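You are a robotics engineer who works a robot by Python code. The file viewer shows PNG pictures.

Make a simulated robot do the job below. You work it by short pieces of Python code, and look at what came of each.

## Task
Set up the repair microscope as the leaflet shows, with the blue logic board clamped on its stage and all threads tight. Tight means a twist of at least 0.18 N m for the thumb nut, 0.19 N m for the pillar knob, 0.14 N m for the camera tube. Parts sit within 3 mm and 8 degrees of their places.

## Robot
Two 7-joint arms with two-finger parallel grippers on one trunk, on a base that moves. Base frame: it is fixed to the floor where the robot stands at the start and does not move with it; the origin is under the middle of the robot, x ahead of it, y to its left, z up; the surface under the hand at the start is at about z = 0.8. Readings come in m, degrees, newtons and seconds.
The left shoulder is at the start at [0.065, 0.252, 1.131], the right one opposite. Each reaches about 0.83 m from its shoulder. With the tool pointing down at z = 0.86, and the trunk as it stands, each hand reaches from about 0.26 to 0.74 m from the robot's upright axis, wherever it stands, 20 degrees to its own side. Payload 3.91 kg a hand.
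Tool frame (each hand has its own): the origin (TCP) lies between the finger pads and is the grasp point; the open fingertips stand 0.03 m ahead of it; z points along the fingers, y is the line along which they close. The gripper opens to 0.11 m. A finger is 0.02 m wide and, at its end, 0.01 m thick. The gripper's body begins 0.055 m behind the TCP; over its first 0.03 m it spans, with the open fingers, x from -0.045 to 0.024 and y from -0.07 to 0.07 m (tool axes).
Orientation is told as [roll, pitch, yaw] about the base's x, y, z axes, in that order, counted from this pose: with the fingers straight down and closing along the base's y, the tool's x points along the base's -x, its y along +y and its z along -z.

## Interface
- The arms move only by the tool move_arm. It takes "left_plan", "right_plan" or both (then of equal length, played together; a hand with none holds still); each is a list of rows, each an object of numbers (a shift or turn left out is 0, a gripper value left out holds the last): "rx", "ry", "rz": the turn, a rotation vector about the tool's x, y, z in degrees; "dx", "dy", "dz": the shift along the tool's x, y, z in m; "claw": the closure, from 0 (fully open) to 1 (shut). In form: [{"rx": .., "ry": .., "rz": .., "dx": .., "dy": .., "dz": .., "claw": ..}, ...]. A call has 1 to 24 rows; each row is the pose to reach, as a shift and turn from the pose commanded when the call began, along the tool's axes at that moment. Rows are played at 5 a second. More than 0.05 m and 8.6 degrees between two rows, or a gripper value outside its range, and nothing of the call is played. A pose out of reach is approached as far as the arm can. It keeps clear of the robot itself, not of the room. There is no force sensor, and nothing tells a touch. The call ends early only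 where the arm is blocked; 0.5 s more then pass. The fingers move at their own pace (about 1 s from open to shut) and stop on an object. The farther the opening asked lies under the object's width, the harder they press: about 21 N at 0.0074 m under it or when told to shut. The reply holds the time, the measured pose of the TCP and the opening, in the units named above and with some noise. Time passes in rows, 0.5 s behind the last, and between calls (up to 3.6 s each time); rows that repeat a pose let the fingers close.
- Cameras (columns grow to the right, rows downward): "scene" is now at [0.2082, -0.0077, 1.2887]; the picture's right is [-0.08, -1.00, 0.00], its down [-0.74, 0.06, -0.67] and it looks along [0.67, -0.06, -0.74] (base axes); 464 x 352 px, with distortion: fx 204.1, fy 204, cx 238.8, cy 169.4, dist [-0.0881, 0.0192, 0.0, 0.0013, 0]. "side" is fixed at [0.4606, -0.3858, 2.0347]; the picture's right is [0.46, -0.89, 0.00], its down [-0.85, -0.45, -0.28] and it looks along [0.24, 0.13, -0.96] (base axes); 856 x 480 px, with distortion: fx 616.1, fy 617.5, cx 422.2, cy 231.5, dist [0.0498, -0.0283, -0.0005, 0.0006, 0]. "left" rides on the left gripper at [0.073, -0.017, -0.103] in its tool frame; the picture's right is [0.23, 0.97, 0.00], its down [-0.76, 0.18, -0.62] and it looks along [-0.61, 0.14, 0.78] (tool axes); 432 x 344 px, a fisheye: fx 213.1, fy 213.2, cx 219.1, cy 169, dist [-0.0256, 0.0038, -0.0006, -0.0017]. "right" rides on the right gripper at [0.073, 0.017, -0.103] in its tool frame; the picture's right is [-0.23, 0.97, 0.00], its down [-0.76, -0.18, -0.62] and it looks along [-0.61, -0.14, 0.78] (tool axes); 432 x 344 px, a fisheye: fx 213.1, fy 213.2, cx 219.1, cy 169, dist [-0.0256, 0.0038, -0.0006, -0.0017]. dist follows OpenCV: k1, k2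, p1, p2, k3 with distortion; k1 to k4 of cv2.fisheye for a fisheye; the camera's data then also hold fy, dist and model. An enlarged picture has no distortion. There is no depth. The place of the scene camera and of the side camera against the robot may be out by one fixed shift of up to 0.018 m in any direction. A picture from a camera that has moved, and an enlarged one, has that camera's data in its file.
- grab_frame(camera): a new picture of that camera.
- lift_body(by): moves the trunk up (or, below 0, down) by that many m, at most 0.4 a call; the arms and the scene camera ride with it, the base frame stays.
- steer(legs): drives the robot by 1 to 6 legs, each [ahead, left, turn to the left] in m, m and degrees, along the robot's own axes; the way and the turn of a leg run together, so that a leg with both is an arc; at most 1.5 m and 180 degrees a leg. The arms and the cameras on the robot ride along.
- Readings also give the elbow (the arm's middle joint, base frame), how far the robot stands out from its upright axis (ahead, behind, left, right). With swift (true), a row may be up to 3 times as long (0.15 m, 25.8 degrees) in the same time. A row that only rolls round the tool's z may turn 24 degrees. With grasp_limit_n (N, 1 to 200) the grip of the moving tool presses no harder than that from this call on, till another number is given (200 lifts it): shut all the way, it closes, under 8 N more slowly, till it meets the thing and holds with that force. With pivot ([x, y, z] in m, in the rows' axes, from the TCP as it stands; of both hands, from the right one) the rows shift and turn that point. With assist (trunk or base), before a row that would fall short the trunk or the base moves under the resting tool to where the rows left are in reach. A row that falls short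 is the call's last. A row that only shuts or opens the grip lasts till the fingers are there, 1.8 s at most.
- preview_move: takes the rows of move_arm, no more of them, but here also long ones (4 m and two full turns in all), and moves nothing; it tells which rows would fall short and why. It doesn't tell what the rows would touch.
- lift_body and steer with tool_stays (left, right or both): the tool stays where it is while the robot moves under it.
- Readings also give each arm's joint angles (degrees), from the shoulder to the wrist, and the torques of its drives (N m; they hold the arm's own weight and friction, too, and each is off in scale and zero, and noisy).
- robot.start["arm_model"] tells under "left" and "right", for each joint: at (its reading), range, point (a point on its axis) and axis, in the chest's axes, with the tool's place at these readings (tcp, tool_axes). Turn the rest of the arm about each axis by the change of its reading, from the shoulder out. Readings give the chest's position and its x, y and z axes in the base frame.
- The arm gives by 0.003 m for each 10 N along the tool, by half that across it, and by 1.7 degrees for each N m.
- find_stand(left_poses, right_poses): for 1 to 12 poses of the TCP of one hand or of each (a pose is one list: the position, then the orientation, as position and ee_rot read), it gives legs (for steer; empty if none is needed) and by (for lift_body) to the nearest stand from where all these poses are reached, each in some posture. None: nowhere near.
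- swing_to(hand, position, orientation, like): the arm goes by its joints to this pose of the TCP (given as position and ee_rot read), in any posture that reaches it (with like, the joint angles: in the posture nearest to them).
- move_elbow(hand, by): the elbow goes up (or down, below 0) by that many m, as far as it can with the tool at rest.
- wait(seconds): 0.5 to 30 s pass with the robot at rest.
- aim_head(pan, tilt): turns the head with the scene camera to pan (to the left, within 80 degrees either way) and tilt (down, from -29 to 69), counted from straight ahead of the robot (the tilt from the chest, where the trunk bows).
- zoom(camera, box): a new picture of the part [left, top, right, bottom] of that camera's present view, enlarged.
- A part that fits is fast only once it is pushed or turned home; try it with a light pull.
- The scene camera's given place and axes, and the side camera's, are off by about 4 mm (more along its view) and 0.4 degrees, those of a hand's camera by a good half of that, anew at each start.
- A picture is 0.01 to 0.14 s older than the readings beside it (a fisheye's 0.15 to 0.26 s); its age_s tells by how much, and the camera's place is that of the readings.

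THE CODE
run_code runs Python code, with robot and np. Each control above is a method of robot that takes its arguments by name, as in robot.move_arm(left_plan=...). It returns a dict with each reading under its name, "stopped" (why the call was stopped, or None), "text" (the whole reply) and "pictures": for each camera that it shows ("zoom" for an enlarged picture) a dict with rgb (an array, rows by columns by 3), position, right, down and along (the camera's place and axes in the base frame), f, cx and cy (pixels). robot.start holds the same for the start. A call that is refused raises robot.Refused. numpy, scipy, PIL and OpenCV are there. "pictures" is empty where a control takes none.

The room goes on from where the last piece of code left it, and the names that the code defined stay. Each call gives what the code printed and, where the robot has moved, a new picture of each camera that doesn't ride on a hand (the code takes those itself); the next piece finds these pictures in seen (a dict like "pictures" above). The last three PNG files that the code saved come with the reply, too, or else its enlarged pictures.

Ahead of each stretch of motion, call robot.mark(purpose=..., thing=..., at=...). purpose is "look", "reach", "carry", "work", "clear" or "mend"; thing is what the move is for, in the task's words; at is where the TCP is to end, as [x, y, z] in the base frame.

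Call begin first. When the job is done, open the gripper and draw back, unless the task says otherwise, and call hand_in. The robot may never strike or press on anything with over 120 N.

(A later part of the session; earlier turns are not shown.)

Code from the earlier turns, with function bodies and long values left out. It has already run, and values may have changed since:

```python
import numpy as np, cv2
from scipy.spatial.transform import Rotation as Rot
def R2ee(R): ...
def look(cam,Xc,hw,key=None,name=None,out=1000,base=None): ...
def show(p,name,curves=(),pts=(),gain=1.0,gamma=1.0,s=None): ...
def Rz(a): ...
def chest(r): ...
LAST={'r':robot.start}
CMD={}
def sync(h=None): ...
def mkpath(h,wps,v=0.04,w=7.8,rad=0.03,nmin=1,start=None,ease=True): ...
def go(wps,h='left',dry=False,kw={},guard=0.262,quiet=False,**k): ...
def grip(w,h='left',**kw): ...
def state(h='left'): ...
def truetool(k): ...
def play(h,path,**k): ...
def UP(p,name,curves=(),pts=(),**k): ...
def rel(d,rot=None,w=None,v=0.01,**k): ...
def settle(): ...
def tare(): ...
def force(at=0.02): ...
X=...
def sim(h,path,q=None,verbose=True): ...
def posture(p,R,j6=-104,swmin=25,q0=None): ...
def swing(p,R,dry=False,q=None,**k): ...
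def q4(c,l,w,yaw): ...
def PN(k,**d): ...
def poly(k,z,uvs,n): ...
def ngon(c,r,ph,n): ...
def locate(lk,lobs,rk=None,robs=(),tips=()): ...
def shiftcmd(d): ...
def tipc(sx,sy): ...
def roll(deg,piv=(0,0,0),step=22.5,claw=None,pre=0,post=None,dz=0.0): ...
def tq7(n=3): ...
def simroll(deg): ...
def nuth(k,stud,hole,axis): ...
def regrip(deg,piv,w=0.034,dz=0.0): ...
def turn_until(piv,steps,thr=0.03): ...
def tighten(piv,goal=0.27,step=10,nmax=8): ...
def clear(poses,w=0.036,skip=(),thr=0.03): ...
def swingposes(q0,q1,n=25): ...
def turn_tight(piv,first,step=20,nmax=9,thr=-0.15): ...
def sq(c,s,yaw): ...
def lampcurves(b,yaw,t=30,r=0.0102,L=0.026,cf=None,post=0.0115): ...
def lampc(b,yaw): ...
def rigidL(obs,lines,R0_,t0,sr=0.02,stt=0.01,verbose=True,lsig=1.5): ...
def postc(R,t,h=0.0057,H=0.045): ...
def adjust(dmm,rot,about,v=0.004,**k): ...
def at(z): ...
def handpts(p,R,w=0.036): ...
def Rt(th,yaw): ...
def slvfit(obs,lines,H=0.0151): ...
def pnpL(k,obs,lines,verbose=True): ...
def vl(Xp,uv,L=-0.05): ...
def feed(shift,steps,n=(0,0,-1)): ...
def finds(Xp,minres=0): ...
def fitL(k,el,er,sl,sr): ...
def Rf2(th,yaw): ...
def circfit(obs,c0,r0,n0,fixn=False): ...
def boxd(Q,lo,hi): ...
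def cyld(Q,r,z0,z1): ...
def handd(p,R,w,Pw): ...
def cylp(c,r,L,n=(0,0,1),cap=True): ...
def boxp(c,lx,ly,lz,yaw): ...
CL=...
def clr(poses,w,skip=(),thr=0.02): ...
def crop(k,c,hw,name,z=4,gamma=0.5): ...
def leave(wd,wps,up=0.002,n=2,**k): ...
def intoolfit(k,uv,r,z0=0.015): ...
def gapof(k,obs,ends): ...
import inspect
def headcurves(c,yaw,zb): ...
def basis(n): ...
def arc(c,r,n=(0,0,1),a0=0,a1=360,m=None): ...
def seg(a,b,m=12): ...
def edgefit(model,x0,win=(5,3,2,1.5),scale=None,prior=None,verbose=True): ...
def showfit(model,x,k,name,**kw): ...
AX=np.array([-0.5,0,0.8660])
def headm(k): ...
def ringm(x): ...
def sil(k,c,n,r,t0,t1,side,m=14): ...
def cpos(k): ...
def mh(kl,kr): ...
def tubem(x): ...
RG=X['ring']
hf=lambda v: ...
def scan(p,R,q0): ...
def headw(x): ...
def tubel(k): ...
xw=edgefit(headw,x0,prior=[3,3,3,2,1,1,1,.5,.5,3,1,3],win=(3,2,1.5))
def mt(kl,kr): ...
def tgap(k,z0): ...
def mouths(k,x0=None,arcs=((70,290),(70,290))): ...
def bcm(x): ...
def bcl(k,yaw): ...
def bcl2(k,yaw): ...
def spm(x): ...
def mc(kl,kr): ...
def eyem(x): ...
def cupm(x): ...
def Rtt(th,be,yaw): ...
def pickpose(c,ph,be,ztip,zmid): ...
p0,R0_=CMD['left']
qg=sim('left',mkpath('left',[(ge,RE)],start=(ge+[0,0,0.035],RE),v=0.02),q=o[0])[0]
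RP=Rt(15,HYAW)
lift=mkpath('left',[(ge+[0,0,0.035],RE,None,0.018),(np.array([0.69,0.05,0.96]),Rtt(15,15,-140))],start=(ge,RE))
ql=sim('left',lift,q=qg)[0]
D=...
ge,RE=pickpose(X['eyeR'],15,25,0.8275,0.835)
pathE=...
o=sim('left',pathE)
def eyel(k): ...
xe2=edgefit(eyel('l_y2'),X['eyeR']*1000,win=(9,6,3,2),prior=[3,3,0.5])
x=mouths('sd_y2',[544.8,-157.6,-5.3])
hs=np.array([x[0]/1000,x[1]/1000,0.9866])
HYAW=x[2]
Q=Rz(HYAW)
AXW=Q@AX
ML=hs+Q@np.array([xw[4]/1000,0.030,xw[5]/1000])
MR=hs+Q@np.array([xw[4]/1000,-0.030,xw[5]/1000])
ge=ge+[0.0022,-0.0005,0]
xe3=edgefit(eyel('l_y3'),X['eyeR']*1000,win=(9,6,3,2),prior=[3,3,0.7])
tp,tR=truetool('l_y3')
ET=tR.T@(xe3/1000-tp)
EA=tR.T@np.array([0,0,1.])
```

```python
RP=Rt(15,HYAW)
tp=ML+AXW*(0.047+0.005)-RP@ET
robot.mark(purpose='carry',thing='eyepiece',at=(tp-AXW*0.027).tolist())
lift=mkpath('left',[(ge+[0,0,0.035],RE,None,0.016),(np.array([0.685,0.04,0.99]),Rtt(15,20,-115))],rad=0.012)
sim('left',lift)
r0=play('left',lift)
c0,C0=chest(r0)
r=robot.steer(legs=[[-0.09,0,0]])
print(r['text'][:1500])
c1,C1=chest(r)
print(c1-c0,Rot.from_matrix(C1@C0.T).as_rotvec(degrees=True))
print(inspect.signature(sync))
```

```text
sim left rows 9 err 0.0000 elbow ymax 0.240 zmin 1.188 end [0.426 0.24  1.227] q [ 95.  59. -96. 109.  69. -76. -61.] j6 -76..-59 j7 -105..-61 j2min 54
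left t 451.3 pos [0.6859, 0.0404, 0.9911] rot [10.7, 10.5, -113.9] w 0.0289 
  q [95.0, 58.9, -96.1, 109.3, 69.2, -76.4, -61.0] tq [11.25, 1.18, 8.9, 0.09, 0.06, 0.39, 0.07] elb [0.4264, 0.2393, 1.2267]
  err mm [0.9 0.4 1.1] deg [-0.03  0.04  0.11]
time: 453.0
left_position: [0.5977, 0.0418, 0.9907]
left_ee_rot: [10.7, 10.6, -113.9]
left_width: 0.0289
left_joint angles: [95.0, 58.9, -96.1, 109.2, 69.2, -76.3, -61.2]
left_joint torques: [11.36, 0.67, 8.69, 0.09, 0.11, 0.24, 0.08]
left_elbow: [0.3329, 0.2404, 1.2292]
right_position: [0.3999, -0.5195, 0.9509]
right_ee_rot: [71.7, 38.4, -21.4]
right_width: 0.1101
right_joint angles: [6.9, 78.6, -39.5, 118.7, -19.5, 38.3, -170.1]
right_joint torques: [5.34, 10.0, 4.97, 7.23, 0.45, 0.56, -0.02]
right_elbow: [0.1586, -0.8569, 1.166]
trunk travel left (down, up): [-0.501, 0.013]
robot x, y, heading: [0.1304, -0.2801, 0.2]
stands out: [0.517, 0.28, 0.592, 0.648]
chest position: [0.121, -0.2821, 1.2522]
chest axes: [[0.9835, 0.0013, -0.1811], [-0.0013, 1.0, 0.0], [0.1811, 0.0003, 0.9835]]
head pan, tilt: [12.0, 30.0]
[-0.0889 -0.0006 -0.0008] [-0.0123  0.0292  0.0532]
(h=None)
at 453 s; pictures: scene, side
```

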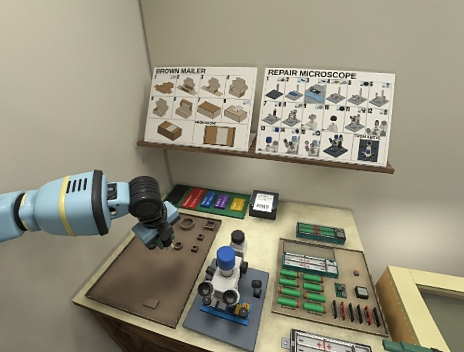

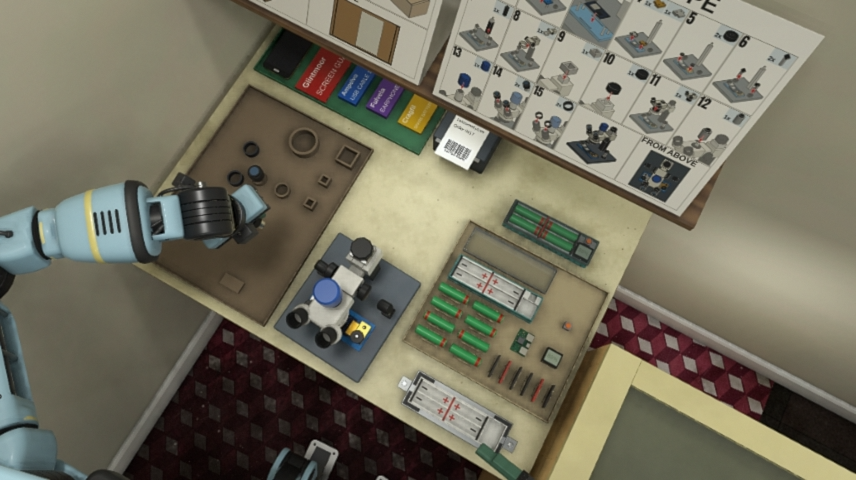

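```python
LAST['r']=r
CMD['left']=(CMD['left'][0]+np.array([-0.0885,0.0,0]),CMD['left'][1])
if 'right' in CMD: CMD['right']=(CMD['right'][0]+np.array([-0.0885,0.0,0]),CMD['right'][1])
p=look('right',(ML+MR)/2-AXW*0.005,0.05,'r_y4')
def tubes_r(k):
    def m(x):
        dr=x[:3]/1000;n=Rz(HYAW)@np.array([-np.sin(np.radians(x[3])),0,np.cos(np.radians(x[3]))])
        return [(k,sil(k,MR+dr,n,0.0149,-0.031,-0.002,1),0),(k,sil(k,MR+dr,n,0.0149,-0.031,-0.002,-1),0),(k,sil(k,ML+dr,n,0.0149,-0.031,-0.002,-1),0),(k,arc(MR+dr,0.0149,n,a0=-10,a1=60),0),(k,arc(ML+dr,0.0149,n,a0=10,a1=160),0)]
    return m
xr2=edgefit(tubes_r('r_y4'),[1.5,0,-1.5,30],win=(12,8,4,2),prior=[3,1,3,3]);showfit(tubes_r('r_y4'),xr2,'r_y4','b.png',gamma=0.7)
pp_=mkpath('left',[(np.array([0.52,-0.03,1.06]),Rtt(14,5,-55)),(tp+AXW*0.022+[0,0.012,0],Rtt(15,HYAW,HYAW-6)),(tp+AXW*0.012,RP,None,0.02),(tp,RP,None,0.01)],rad=0.015)
o=sim('left',pp_)
CL['head']=np.vstack([boxp(hf([0.005,0,0.034]),0.07,0.058,0.034,-4.5),cylp(MR,0.0165,0.05,AXW),cylp(ML,0.0165,0.05,AXW)])
clr([(a,b) for a,b,c in pp_],0.03,thr=0.04)
EB=ET-EA*0.047
print(np.round([np.linalg.norm(CL['head']-(a+b@EB),axis=1).min() for a,b,c in pp_],3))
```

```text
fit [ 2.21  1.14 -2.98 30.43] rms 0.59 used ['12/14', '13/14', '14/14', '10/10', '21/21']
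sim left rows 17 err 0.0000 elbow ymax 0.243 zmin 1.212 end [0.387 0.193 1.212] q [ 92.  47. -86. 139.  69. -92.  86.] j6 -93..-77 j7 -57..86 j2min 47
clr {'head': (29.3, 'finger', 16)}
[0.165 0.154 0.142 0.131 0.121 0.112 0.103 0.094 0.082 0.065 0.05  0.035 0.025 0.025 0.021 0.01  0.005]
at 453 s; pictures: b.png
```

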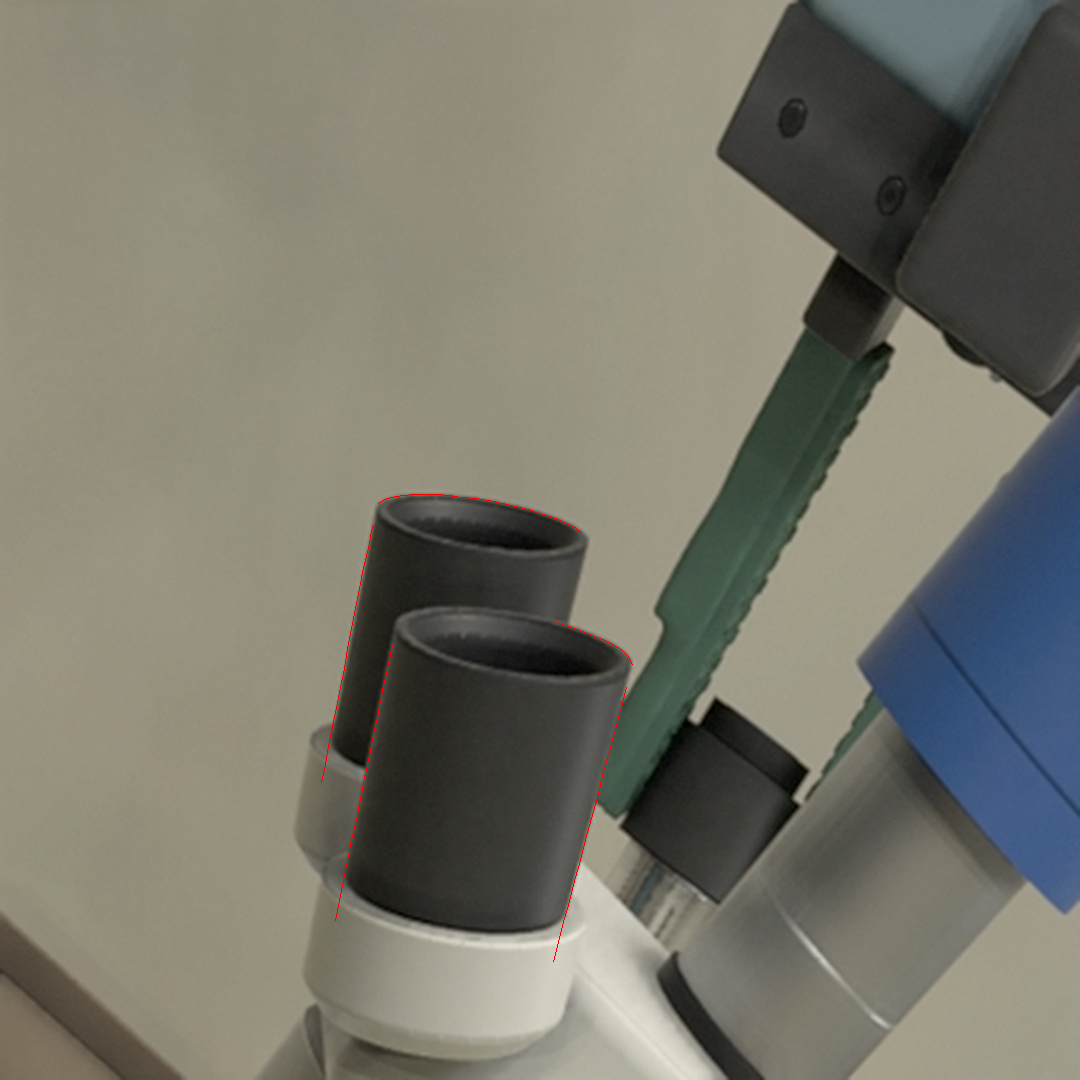

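```python
r=play('left',pp_);settle();state()
p=look('left',ML+AXW*0.015,0.05,'l_y5');p=look('right',ML+AXW*0.012,0.042,'r_y5')
def my(kl,kr,M,other):
    def m(x):
        dl=x[0:3]/1000;dr=x[3:6]/1000;Bm=np.array(basis(AXW)).T
        b=M+Bm@x[6:9]/1000;n=AXW+Bm@np.array([np.radians(x[9]),np.radians(x[10]),0]);n/=np.linalg.norm(n);rb=x[11]/1000
        o=[(kr,sil(kr,M+dr,AXW,0.0149,-0.022,-0.002,-1),0),(kr,sil(kr,M+dr,AXW,0.0149,-0.008,-0.002,1,5),0),(kr,arc(M+dr,0.0149,AXW,a0=130,a1=175),0),(kr,arc(M+dr,0.0149,AXW,a0=-10,a1=35),0),
           (kr,sil(kr,b+dr,n,rb,0.002,0.02,1),0),(kr,sil(kr,b+dr,n,rb,0.002,0.02,-1),0),(kr,arc(b+dr+n*0.0223,0.0149,n,a0=200,a1=250),0),(kr,arc(b+dr+n*0.047,0.012,n,a0=20,a1=50),0),
           (kl,arc(M+dl,0.0149,AXW,a0=135,a1=215),0),(kl,arc(b+dl+n*0.047,0.00894,n),0),(kl,arc(b+dl+n*0.0223,0.0149,n,a0=135,a1=225),0)]
        if other is not None: o.append((kl,arc(other+dl,0.0149,AXW,a0=100,a1=300),0))
        return o
    return m
m=my('l_y5','r_y5',ML,MR);x0=np.array([0,0,0,2.2,1,-3,0,0,5,0,0,11.6])
showfit(m,x0,'l_y5','a.png',gamma=0.6);showfit(m,x0,'r_y5','b.png',gamma=0.7)
```

```text
left t 456.8 pos [0.4536, -0.1181, 1.0424] rot [-0.2, -14.7, -5.5] w 0.0289 
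  q [91.3, 46.9, -85.3, 139.2, 69.5, -92.3, 85.7] tq [9.55, 0.6, 7.3, 0.5, -0.01, 0.33, 0.08] elb [0.3869, 0.1944, 1.2108]
  err mm [-0.78  1.73 -0.45] deg [-0.16  0.32 -0.2 ]
cam-cmd [ 0.4 -0.2 -1.8] [-0.16  0.13 -0.15] read-cmd [-0.9  1.7 -0.3]
at 457 s; pictures: scene, side, a.png, b.png
```

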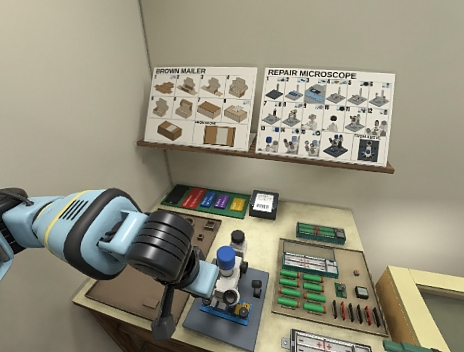

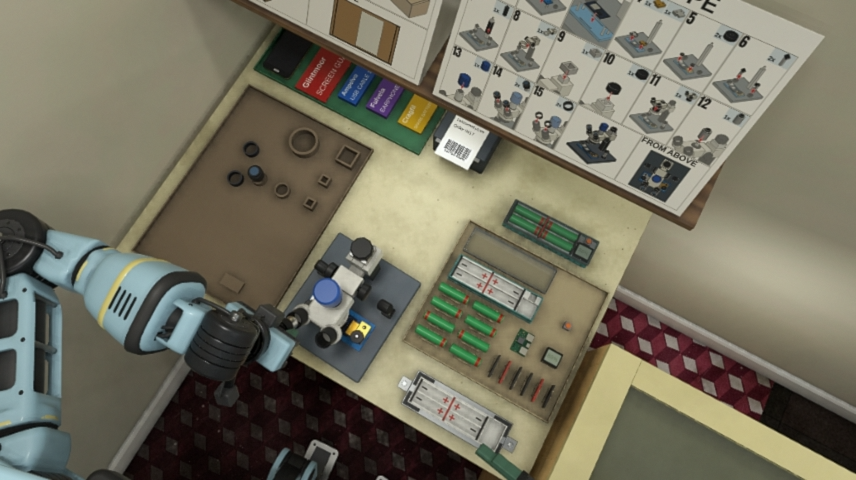

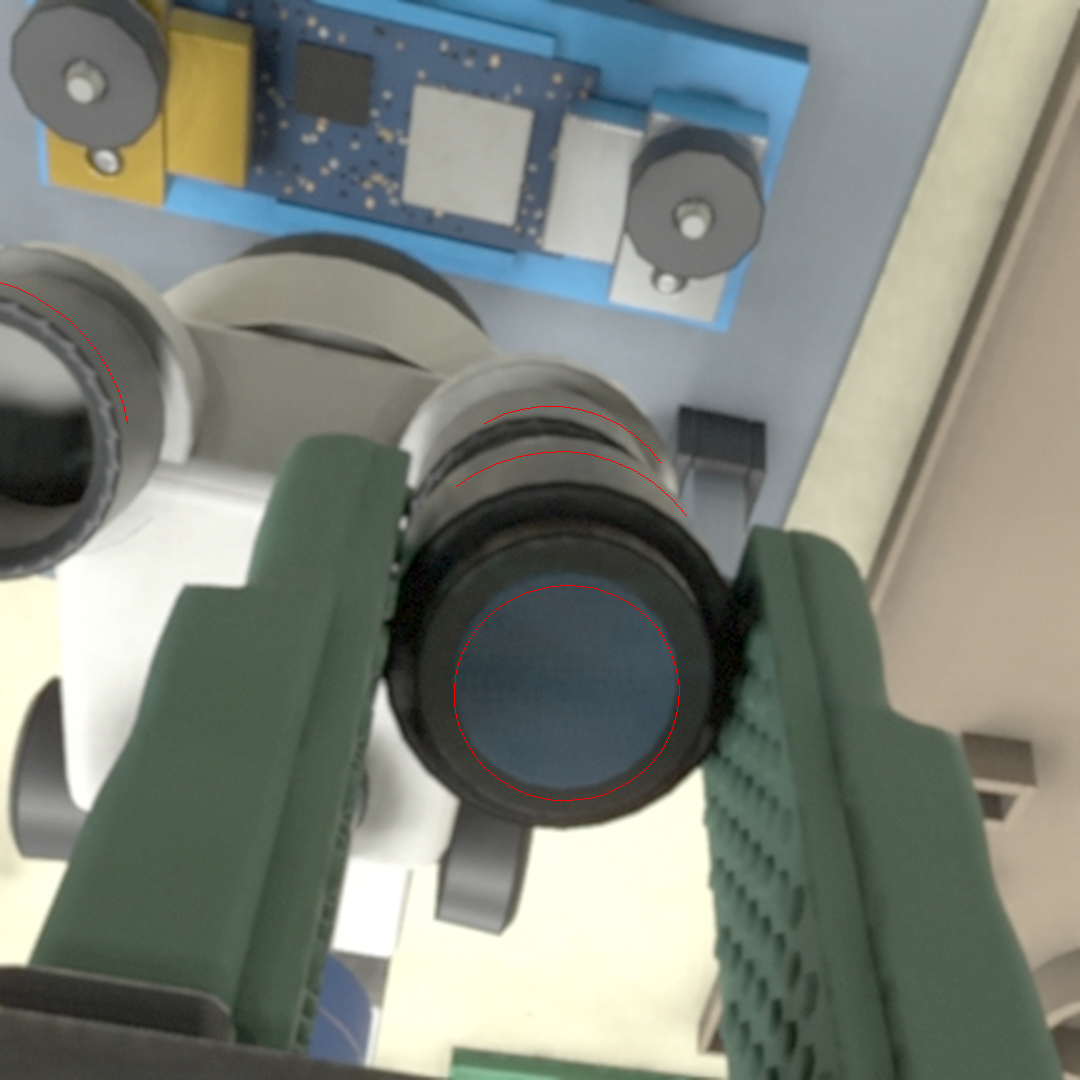

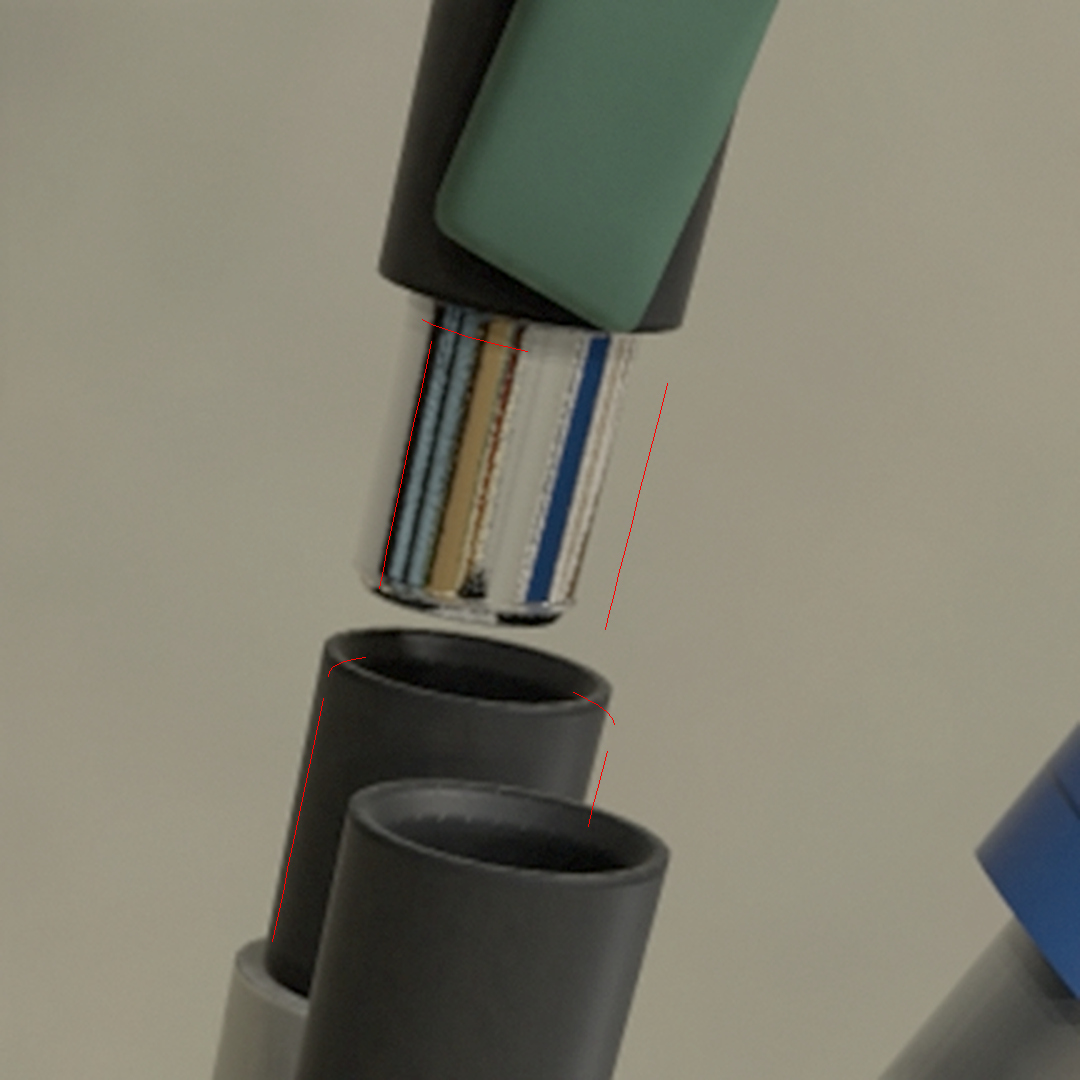

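```python
def my(kl,kr,M,other):
    def m(x):
        dl=x[0:3]/1000;dr=x[3:6]/1000;Bm=np.array(basis(AXW)).T
        b=M+Bm@x[6:9]/1000;n=AXW+Bm@np.array([np.radians(x[9]),np.radians(x[10]),0]);n/=np.linalg.norm(n);LB=x[11]/1000
        o=[(kr,sil(kr,M+dr,AXW,0.0149,-0.022,-0.002,-1),0),(kr,sil(kr,M+dr,AXW,0.0149,-0.008,-0.002,1,5),0),(kr,arc(M+dr,0.0149,AXW,a0=10,a1=160),0),
           (kr,sil(kr,b+dr,n,0.0149,0.024,0.04,-1),0),(kr,sil(kr,b+dr,n,0.0149,0.024,0.035,1,8),0),(kr,arc(b+dr+n*LB,0.0149,n,a0=185,a1=270),0),(kr,arc(b+dr+n*LB,0.0149,n,a0=310,a1=340),0),
           (kl,arc(M+dl,0.0149,AXW,a0=135,a1=215),0),(kl,arc(b+dl+n*0.047,0.00894,n),0),(kl,arc(b+dl+n*LB,0.0149,n,a0=135,a1=225),0),(kl,arc(b+dl+n*0.042,0.0149,n,a0=-45,a1=45),0)]
        if other is not None: o.append((kl,arc(other+dl,0.0149,AXW,a0=30,a1=175),0))
        return o
    return m
m=my('l_y5','r_y5',ML,MR);x0=np.array([1.5,-0.7,1,0.5,1,-0.7,-2.3,0,5,0,0,22.3])
x=edgefit(m,x0,win=(5,3,2,1.5),prior=[2,2,1,2,.5,2,5,5,5,2,.5,.2])
showfit(m,x,'l_y5','a.png',gamma=0.6);showfit(m,x,'r_y5','b.png',gamma=0.7)
```

```text
fit [ 1.29 -1.21  0.39  0.47  1.64 -1.51 -2.79  0.35  4.62  0.81  0.73 22.29] rms 0.48 used ['14/14', '5/5', '21/21', '14/14', '8/8', '12/12', '5/5', '10/11', '51/51', '10/12', '12/12', '18/20']
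at 457 s; pictures: a.png, b.png
```

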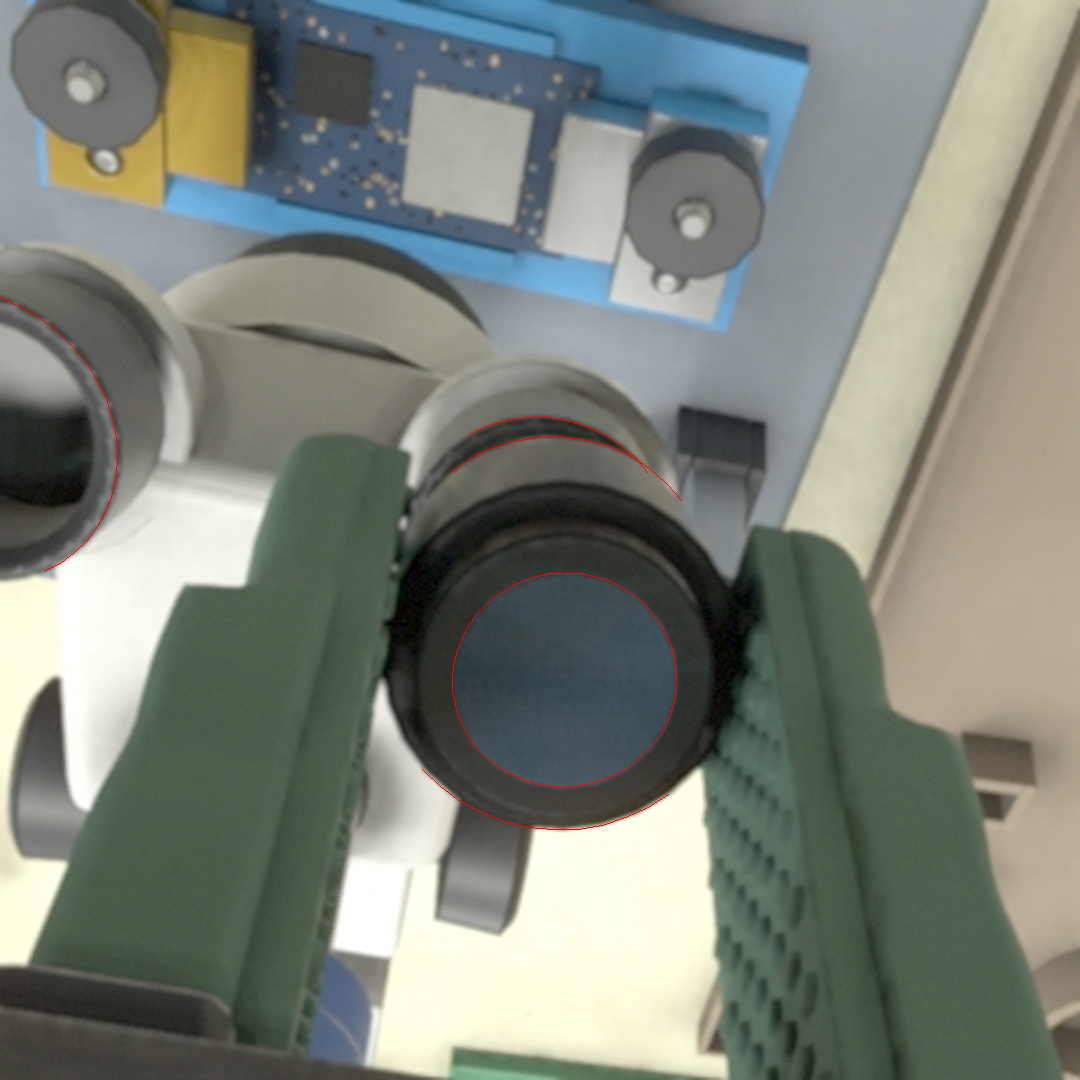

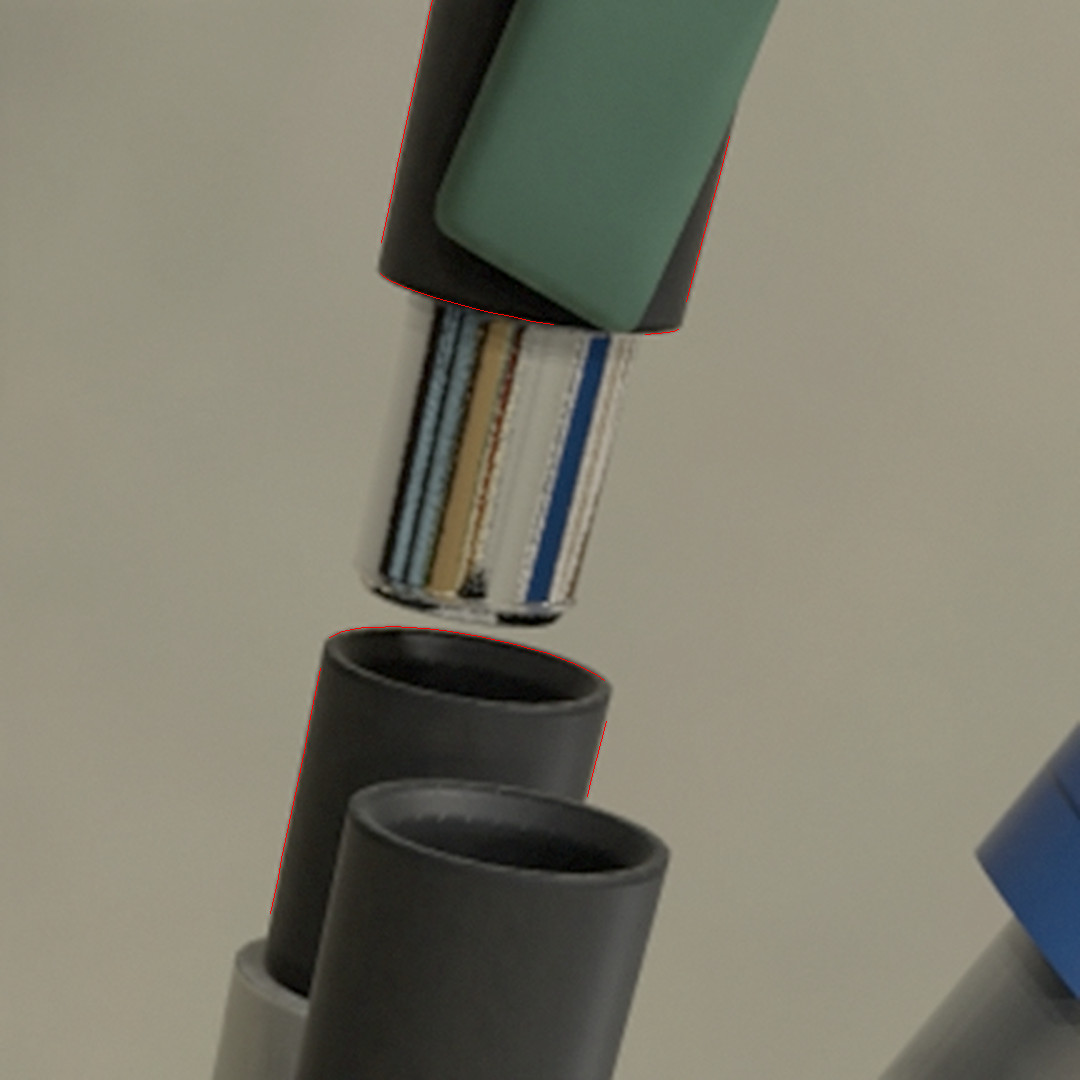

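```python
Bm=np.array(basis(AXW)).T;EB=ET-EA*0.047
r=adjust(Bm@np.array([2.7,-0.5,-2.0]),-0.6*Bm[:,1],EB);settle();tare()
p=look('left',ML+AXW*0.015+[0,-0.012,0],0.055,'l_y6');p=look('right',ML+AXW*0.012,0.042,'r_y6')
m=my('l_y6','r_y6',ML,MR);x0=np.array([1.3,-1.2,0.4,0.5,1.5,-1.5,0,0,2.8,0,0,22.3])
x=edgefit(m,x0,win=(8,5,3,2,1.5),prior=[2,2,1,2,.5,2,5,5,5,2,.5,.2])
showfit(m,x,'l_y6','a.png',gamma=0.6);showfit(m,x,'r_y6','b.png',gamma=0.7)
```

```text
left t 457.9 pos [0.4571, -0.1197, 1.0414] rot [0.2, -15.6, -5.6] w 0.0289 
  q [91.3, 46.7, -85.5, 139.2, 68.6, -92.4, 85.7] tq [9.18, 0.52, 7.11, 0.78, -0.08, 0.24, 0.19] elb [0.3862, 0.1931, 1.2078]
  err mm [-0.08  0.72 -0.84] deg [ 0.15 -0.02 -0.22]
fit [-0.54 -1.09  0.13  0.59  1.89 -1.52  0.75  1.53  3.02 -0.44  0.05 22.31] rms 0.5 used ['14/14', '5/5', '20/21', '14/14', '8/8', '12/12', '5/5', '9/11', '51/51', '10/12', '10/12', '13/20']
at 458 s; pictures: scene, side, a.png, b.png
```

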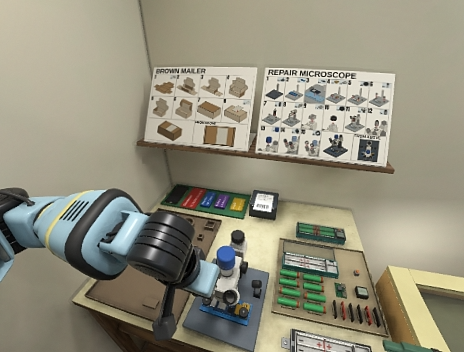

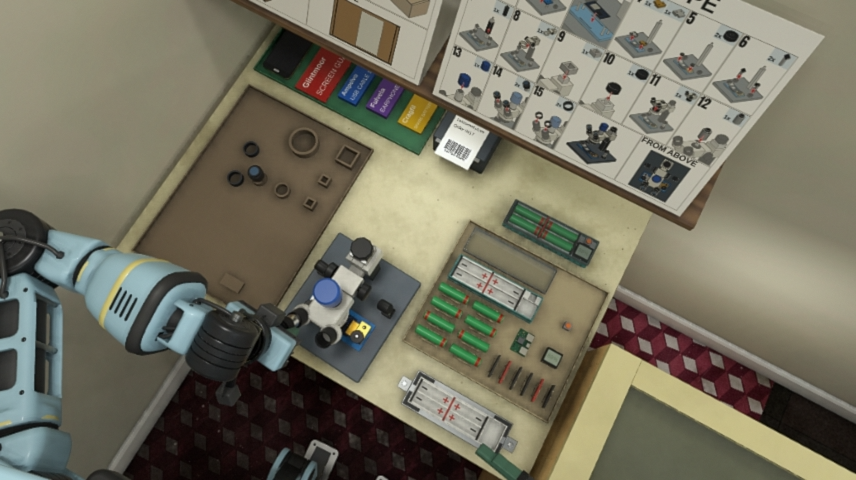

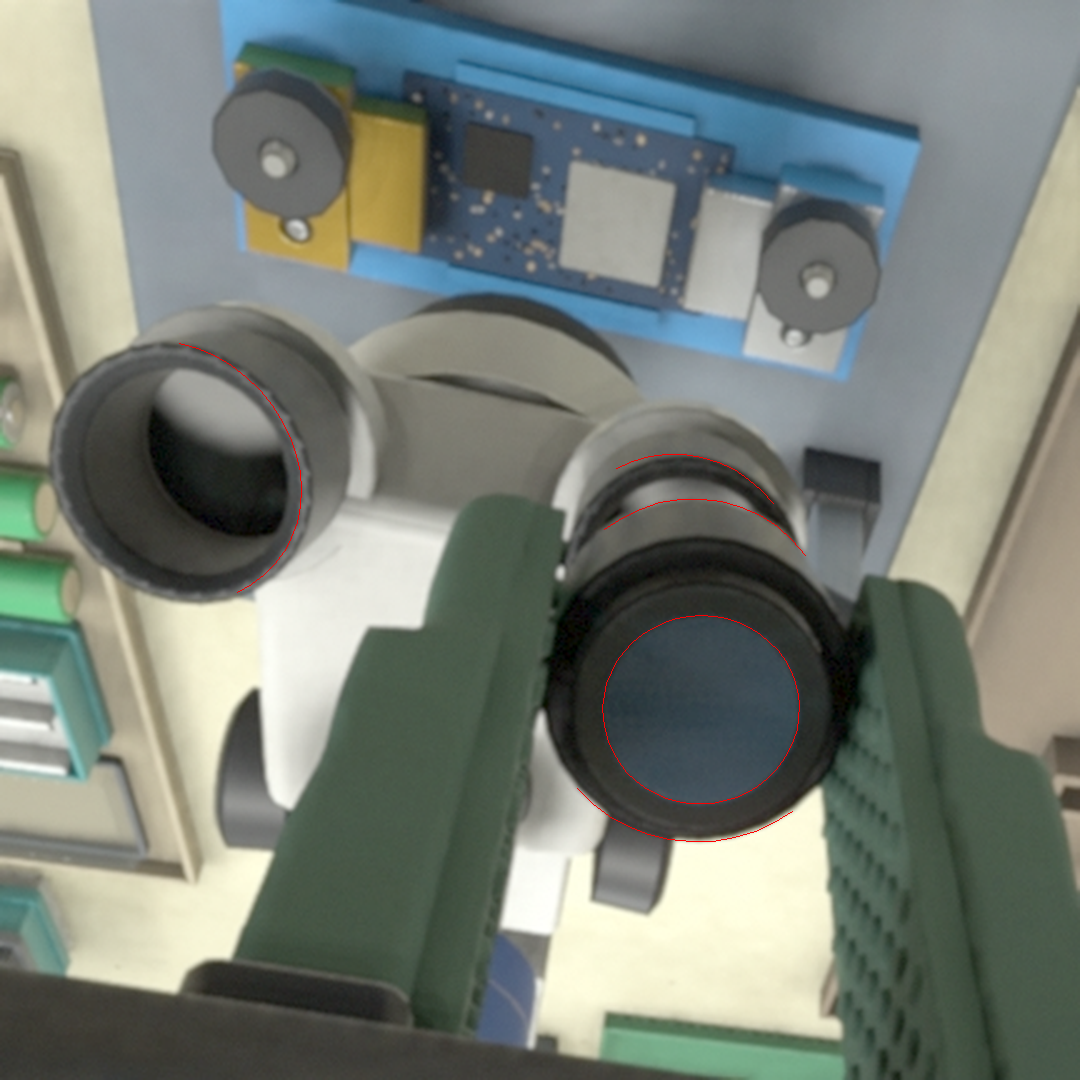

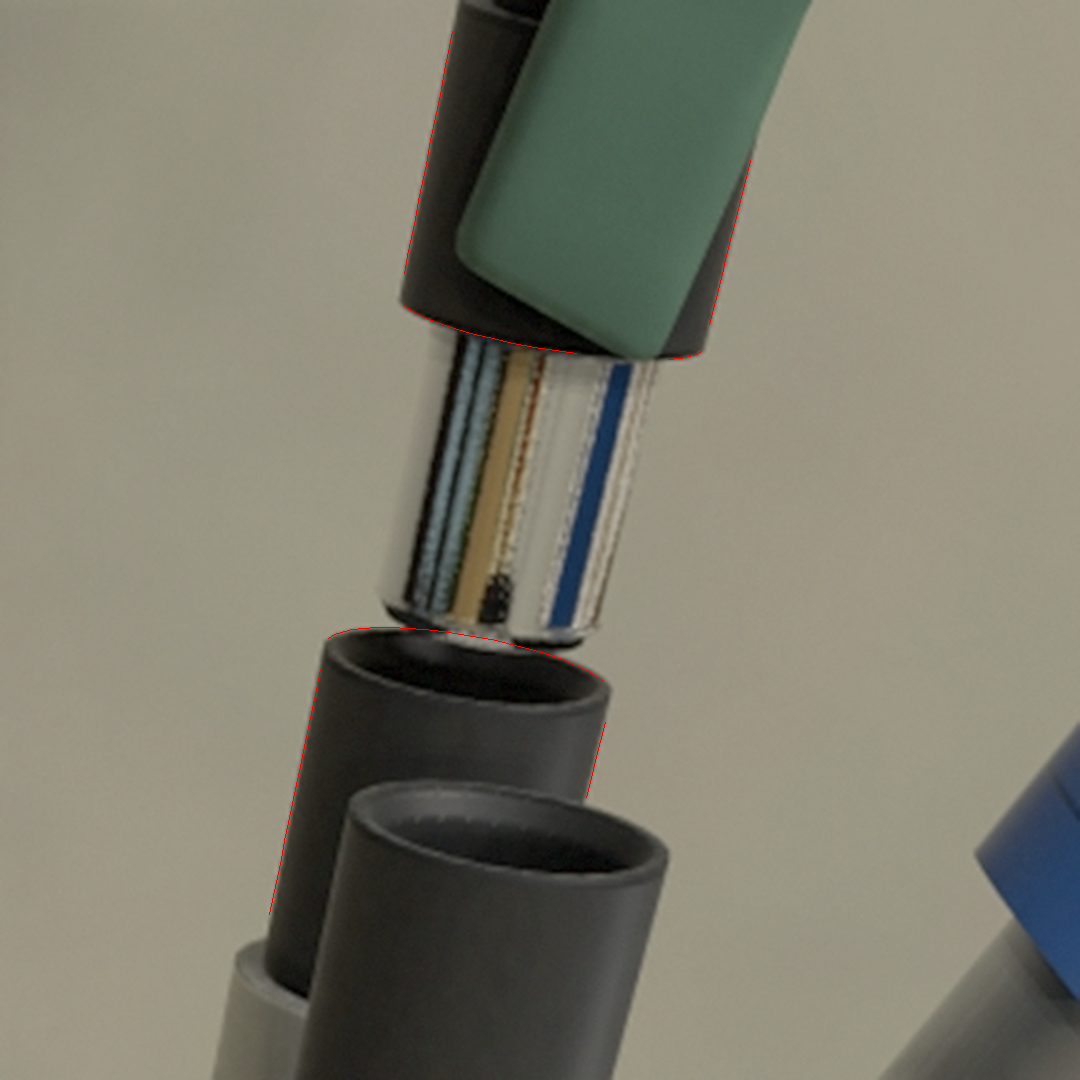

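```python
def my(kl,kr,M,other,oa=(200,350)):
    def m(x):
        dl=x[0:3]/1000;dr=x[3:6]/1000;Bm=np.array(basis(AXW)).T
        b=M+Bm@x[6:9]/1000;n=AXW+Bm@np.array([np.radians(x[9]),np.radians(x[10]),0]);n/=np.linalg.norm(n);LB=x[11]/1000
        o=[(kr,sil(kr,M+dr,AXW,0.0149,-0.022,-0.002,-1),0),(kr,sil(kr,M+dr,AXW,0.0149,-0.008,-0.002,1,5),0),(kr,arc(M+dr,0.0149,AXW,a0=10,a1=40),0),(kr,arc(M+dr,0.0149,AXW,a0=125,a1=165),0),
           (kr,sil(kr,b+dr,n,0.0149,0.024,0.04,-1),0),(kr,sil(kr,b+dr,n,0.0149,0.024,0.035,1,8),0),(kr,arc(b+dr+n*LB,0.0149,n,a0=185,a1=270),0),(kr,arc(b+dr+n*LB,0.0149,n,a0=310,a1=340),0),
           (kl,arc(M+dl,0.0149,AXW,a0=135,a1=215),0),(kl,arc(b+dl+n*0.047,0.00894,n),0),(kl,arc(b+dl+n*LB,0.0149,n,a0=135,a1=225),0),(kl,arc(b+dl+n*0.042,0.0149,n,a0=-45,a1=45),0)]
        if other is not None: o.append((kl,arc(other+dl,0.0149,AXW,a0=oa[0],a1=oa[1]),0))
        return o
    return m
m=my('l_y6','r_y6',ML,MR,(205,370));x0=np.array([-0.3,-0.2,0.2,0.5,1.5,-1.5,0.5,0.3,3,-.4,0,22.3])
x=edgefit(m,x0,win=(3,2,1.5),prior=[2,2,1,2,.5,2,5,5,5,2,.5,.2])
showfit(m,x,'l_y6','a.png',gamma=0.6)
```

```text
fit [ 0.01 -0.21 -0.28  0.72  2.38 -1.58  0.58  0.63  3.24 -0.45  0.07 22.24] rms 0.44 used ['14/14', '5/5', '5/5', '5/5', '14/14', '8/8', '12/12', '5/5', '11/11', '51/51', '10/12', '12/12', '22/23']
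at 458 s; pictures: a.png
```

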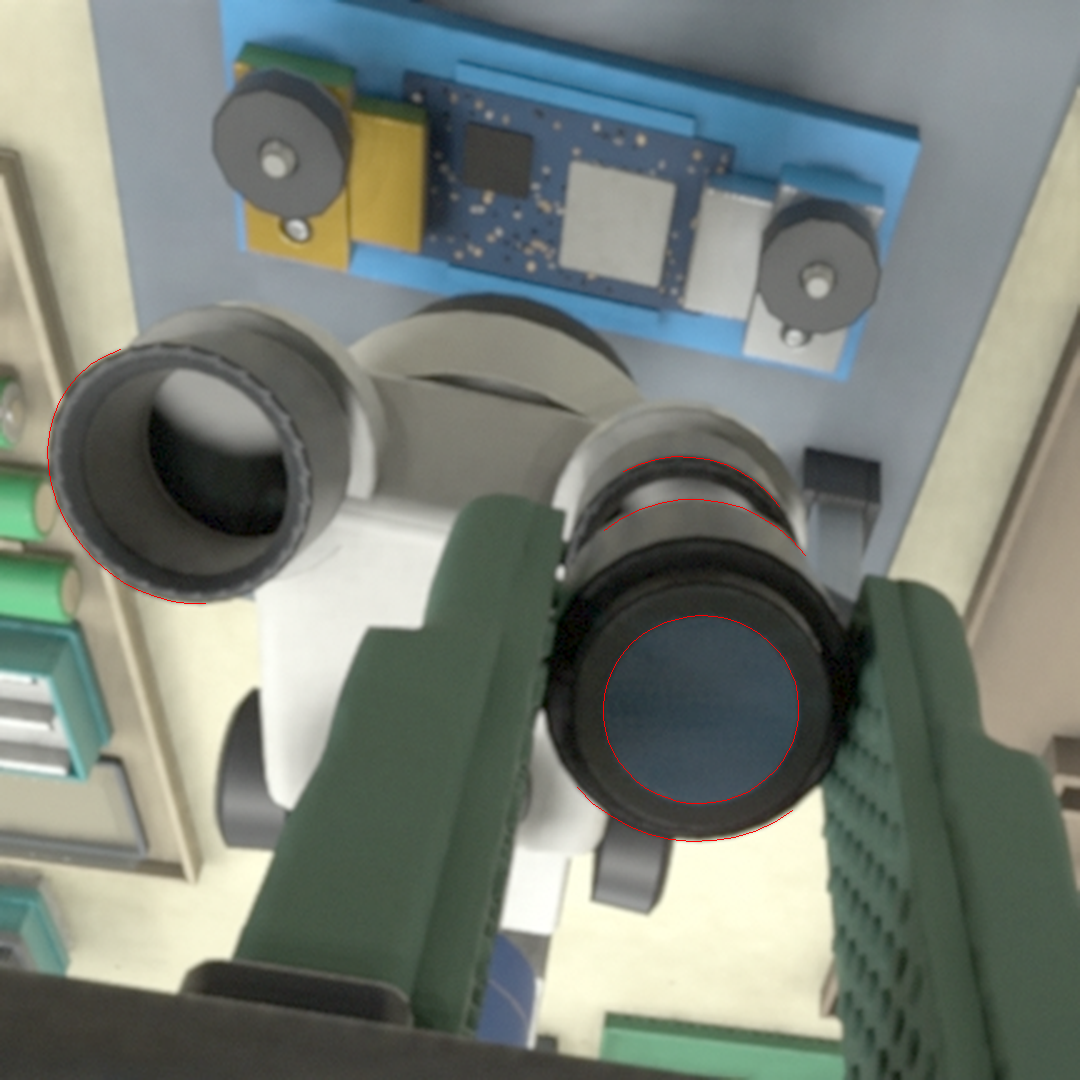

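```python
F=feed(Bm@np.array([-0.4,-0.4,0]),[1.5,4,7,10,13],n=-AXW);print('axial',F[:3]@-AXW)
if F[:3]@-AXW<5:
    F=feed([0,0,0],[3.5,7,10,12],n=-AXW);print('axial',F[:3]@-AXW)
p=look('right',ML+AXW*0.008,0.042,'r_y7');show(p,'b.png',gamma=0.6)
```

```text
left t 459.7 pos [0.462, -0.1203, 1.0319] rot [0.1, -15.6, -5.6] w 0.0289 
  q [90.2, 46.5, -86.3, 138.0, 66.8, -91.5, 84.9] tq [9.61, 0.22, 7.32, 0.76, -0.06, 0.29, 0.13] elb [0.3859, 0.1914, 1.2027]
  err mm [-1.29  1.13  1.11] deg [ 0.05 -0.01 -0.25]
  hand pushes with F [-0.8 -0.9  0.5] M [ 0.14 -0.19  0.05] dtq [ 0.22 -0.64  0.02  0.4  -0.08  0.03  0.01]
axial -0.7867913859776553
left t 460.8 pos [0.4676, -0.1208, 1.021] rot [0.1, -15.6, -5.6] w 0.0289 
  q [88.9, 46.5, -87.2, 136.6, 64.9, -90.4, 83.8] tq [9.4, 0.46, 7.2, 0.84, -0.03, 0.12, 0.14] elb [0.3873, 0.1948, 1.1988]
  err mm [-1.67  1.19  0.6 ] deg [ 0.05 -0.01 -0.25]
  hand pushes with F [-1.3 -0.2  0.5] M [ 0.15 -0.25  0.06] dtq [ 0.01 -0.4  -0.1   0.48 -0.05 -0.14  0.02]
axial -1.041838477912664
at 461 s; pictures: scene, side, b.png
```

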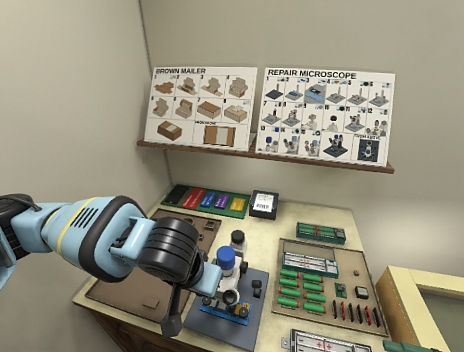

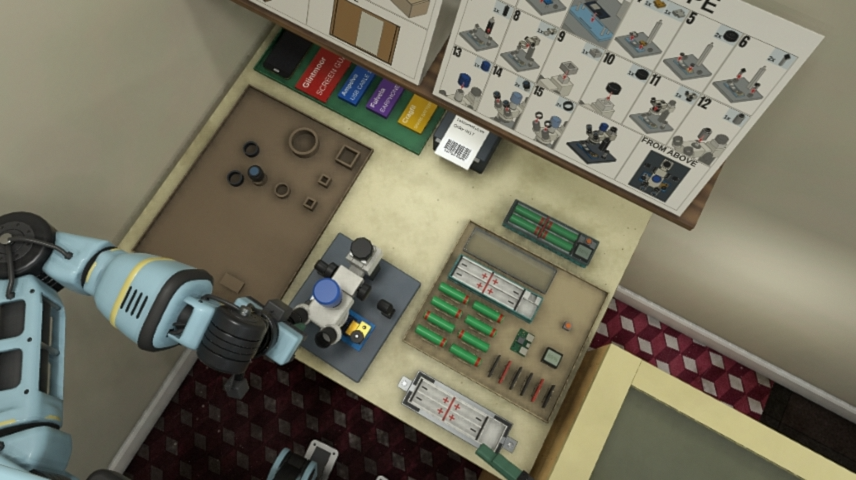

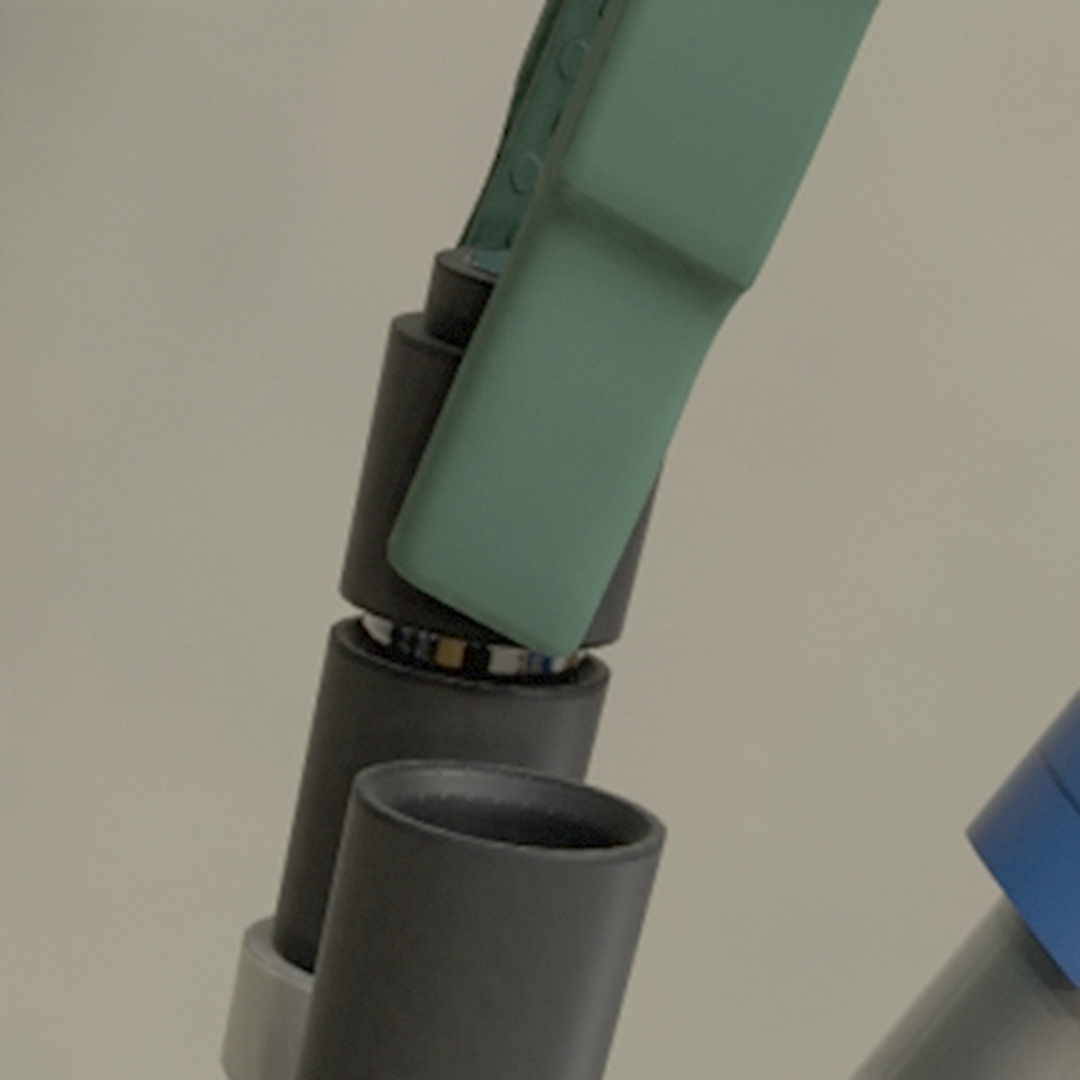

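```python
F=feed([0,0,0],[2.5,4.5,6.3],n=-AXW);print('axial',F[:3]@-AXW)
p=look('right',ML+AXW*0.008,0.042,'r_y8');show(p,'b.png',gamma=0.6)
```

```text
left t 461.7 pos [0.4692, -0.1209, 1.0192] rot [0.1, -15.9, -5.4] w 0.0289 
  q [88.6, 46.2, -87.3, 136.1, 64.4, -90.2, 83.7] tq [8.15, -0.01, 5.87, -0.57, -0.41, 0.56, 0.16] elb [0.3905, 0.1898, 1.195]
  err mm [-3.2   1.38  4.25] deg [ 0.03 -0.31 -0.05]
  hand pushes with F [ 2.8 -2.7 -7. ] M [ 0.18 -0.23  0.09] dtq [-1.24 -0.87 -1.43 -0.93 -0.43  0.3   0.04]
axial 7.5542438971475905
at 462 s; pictures: scene, side, b.png
```

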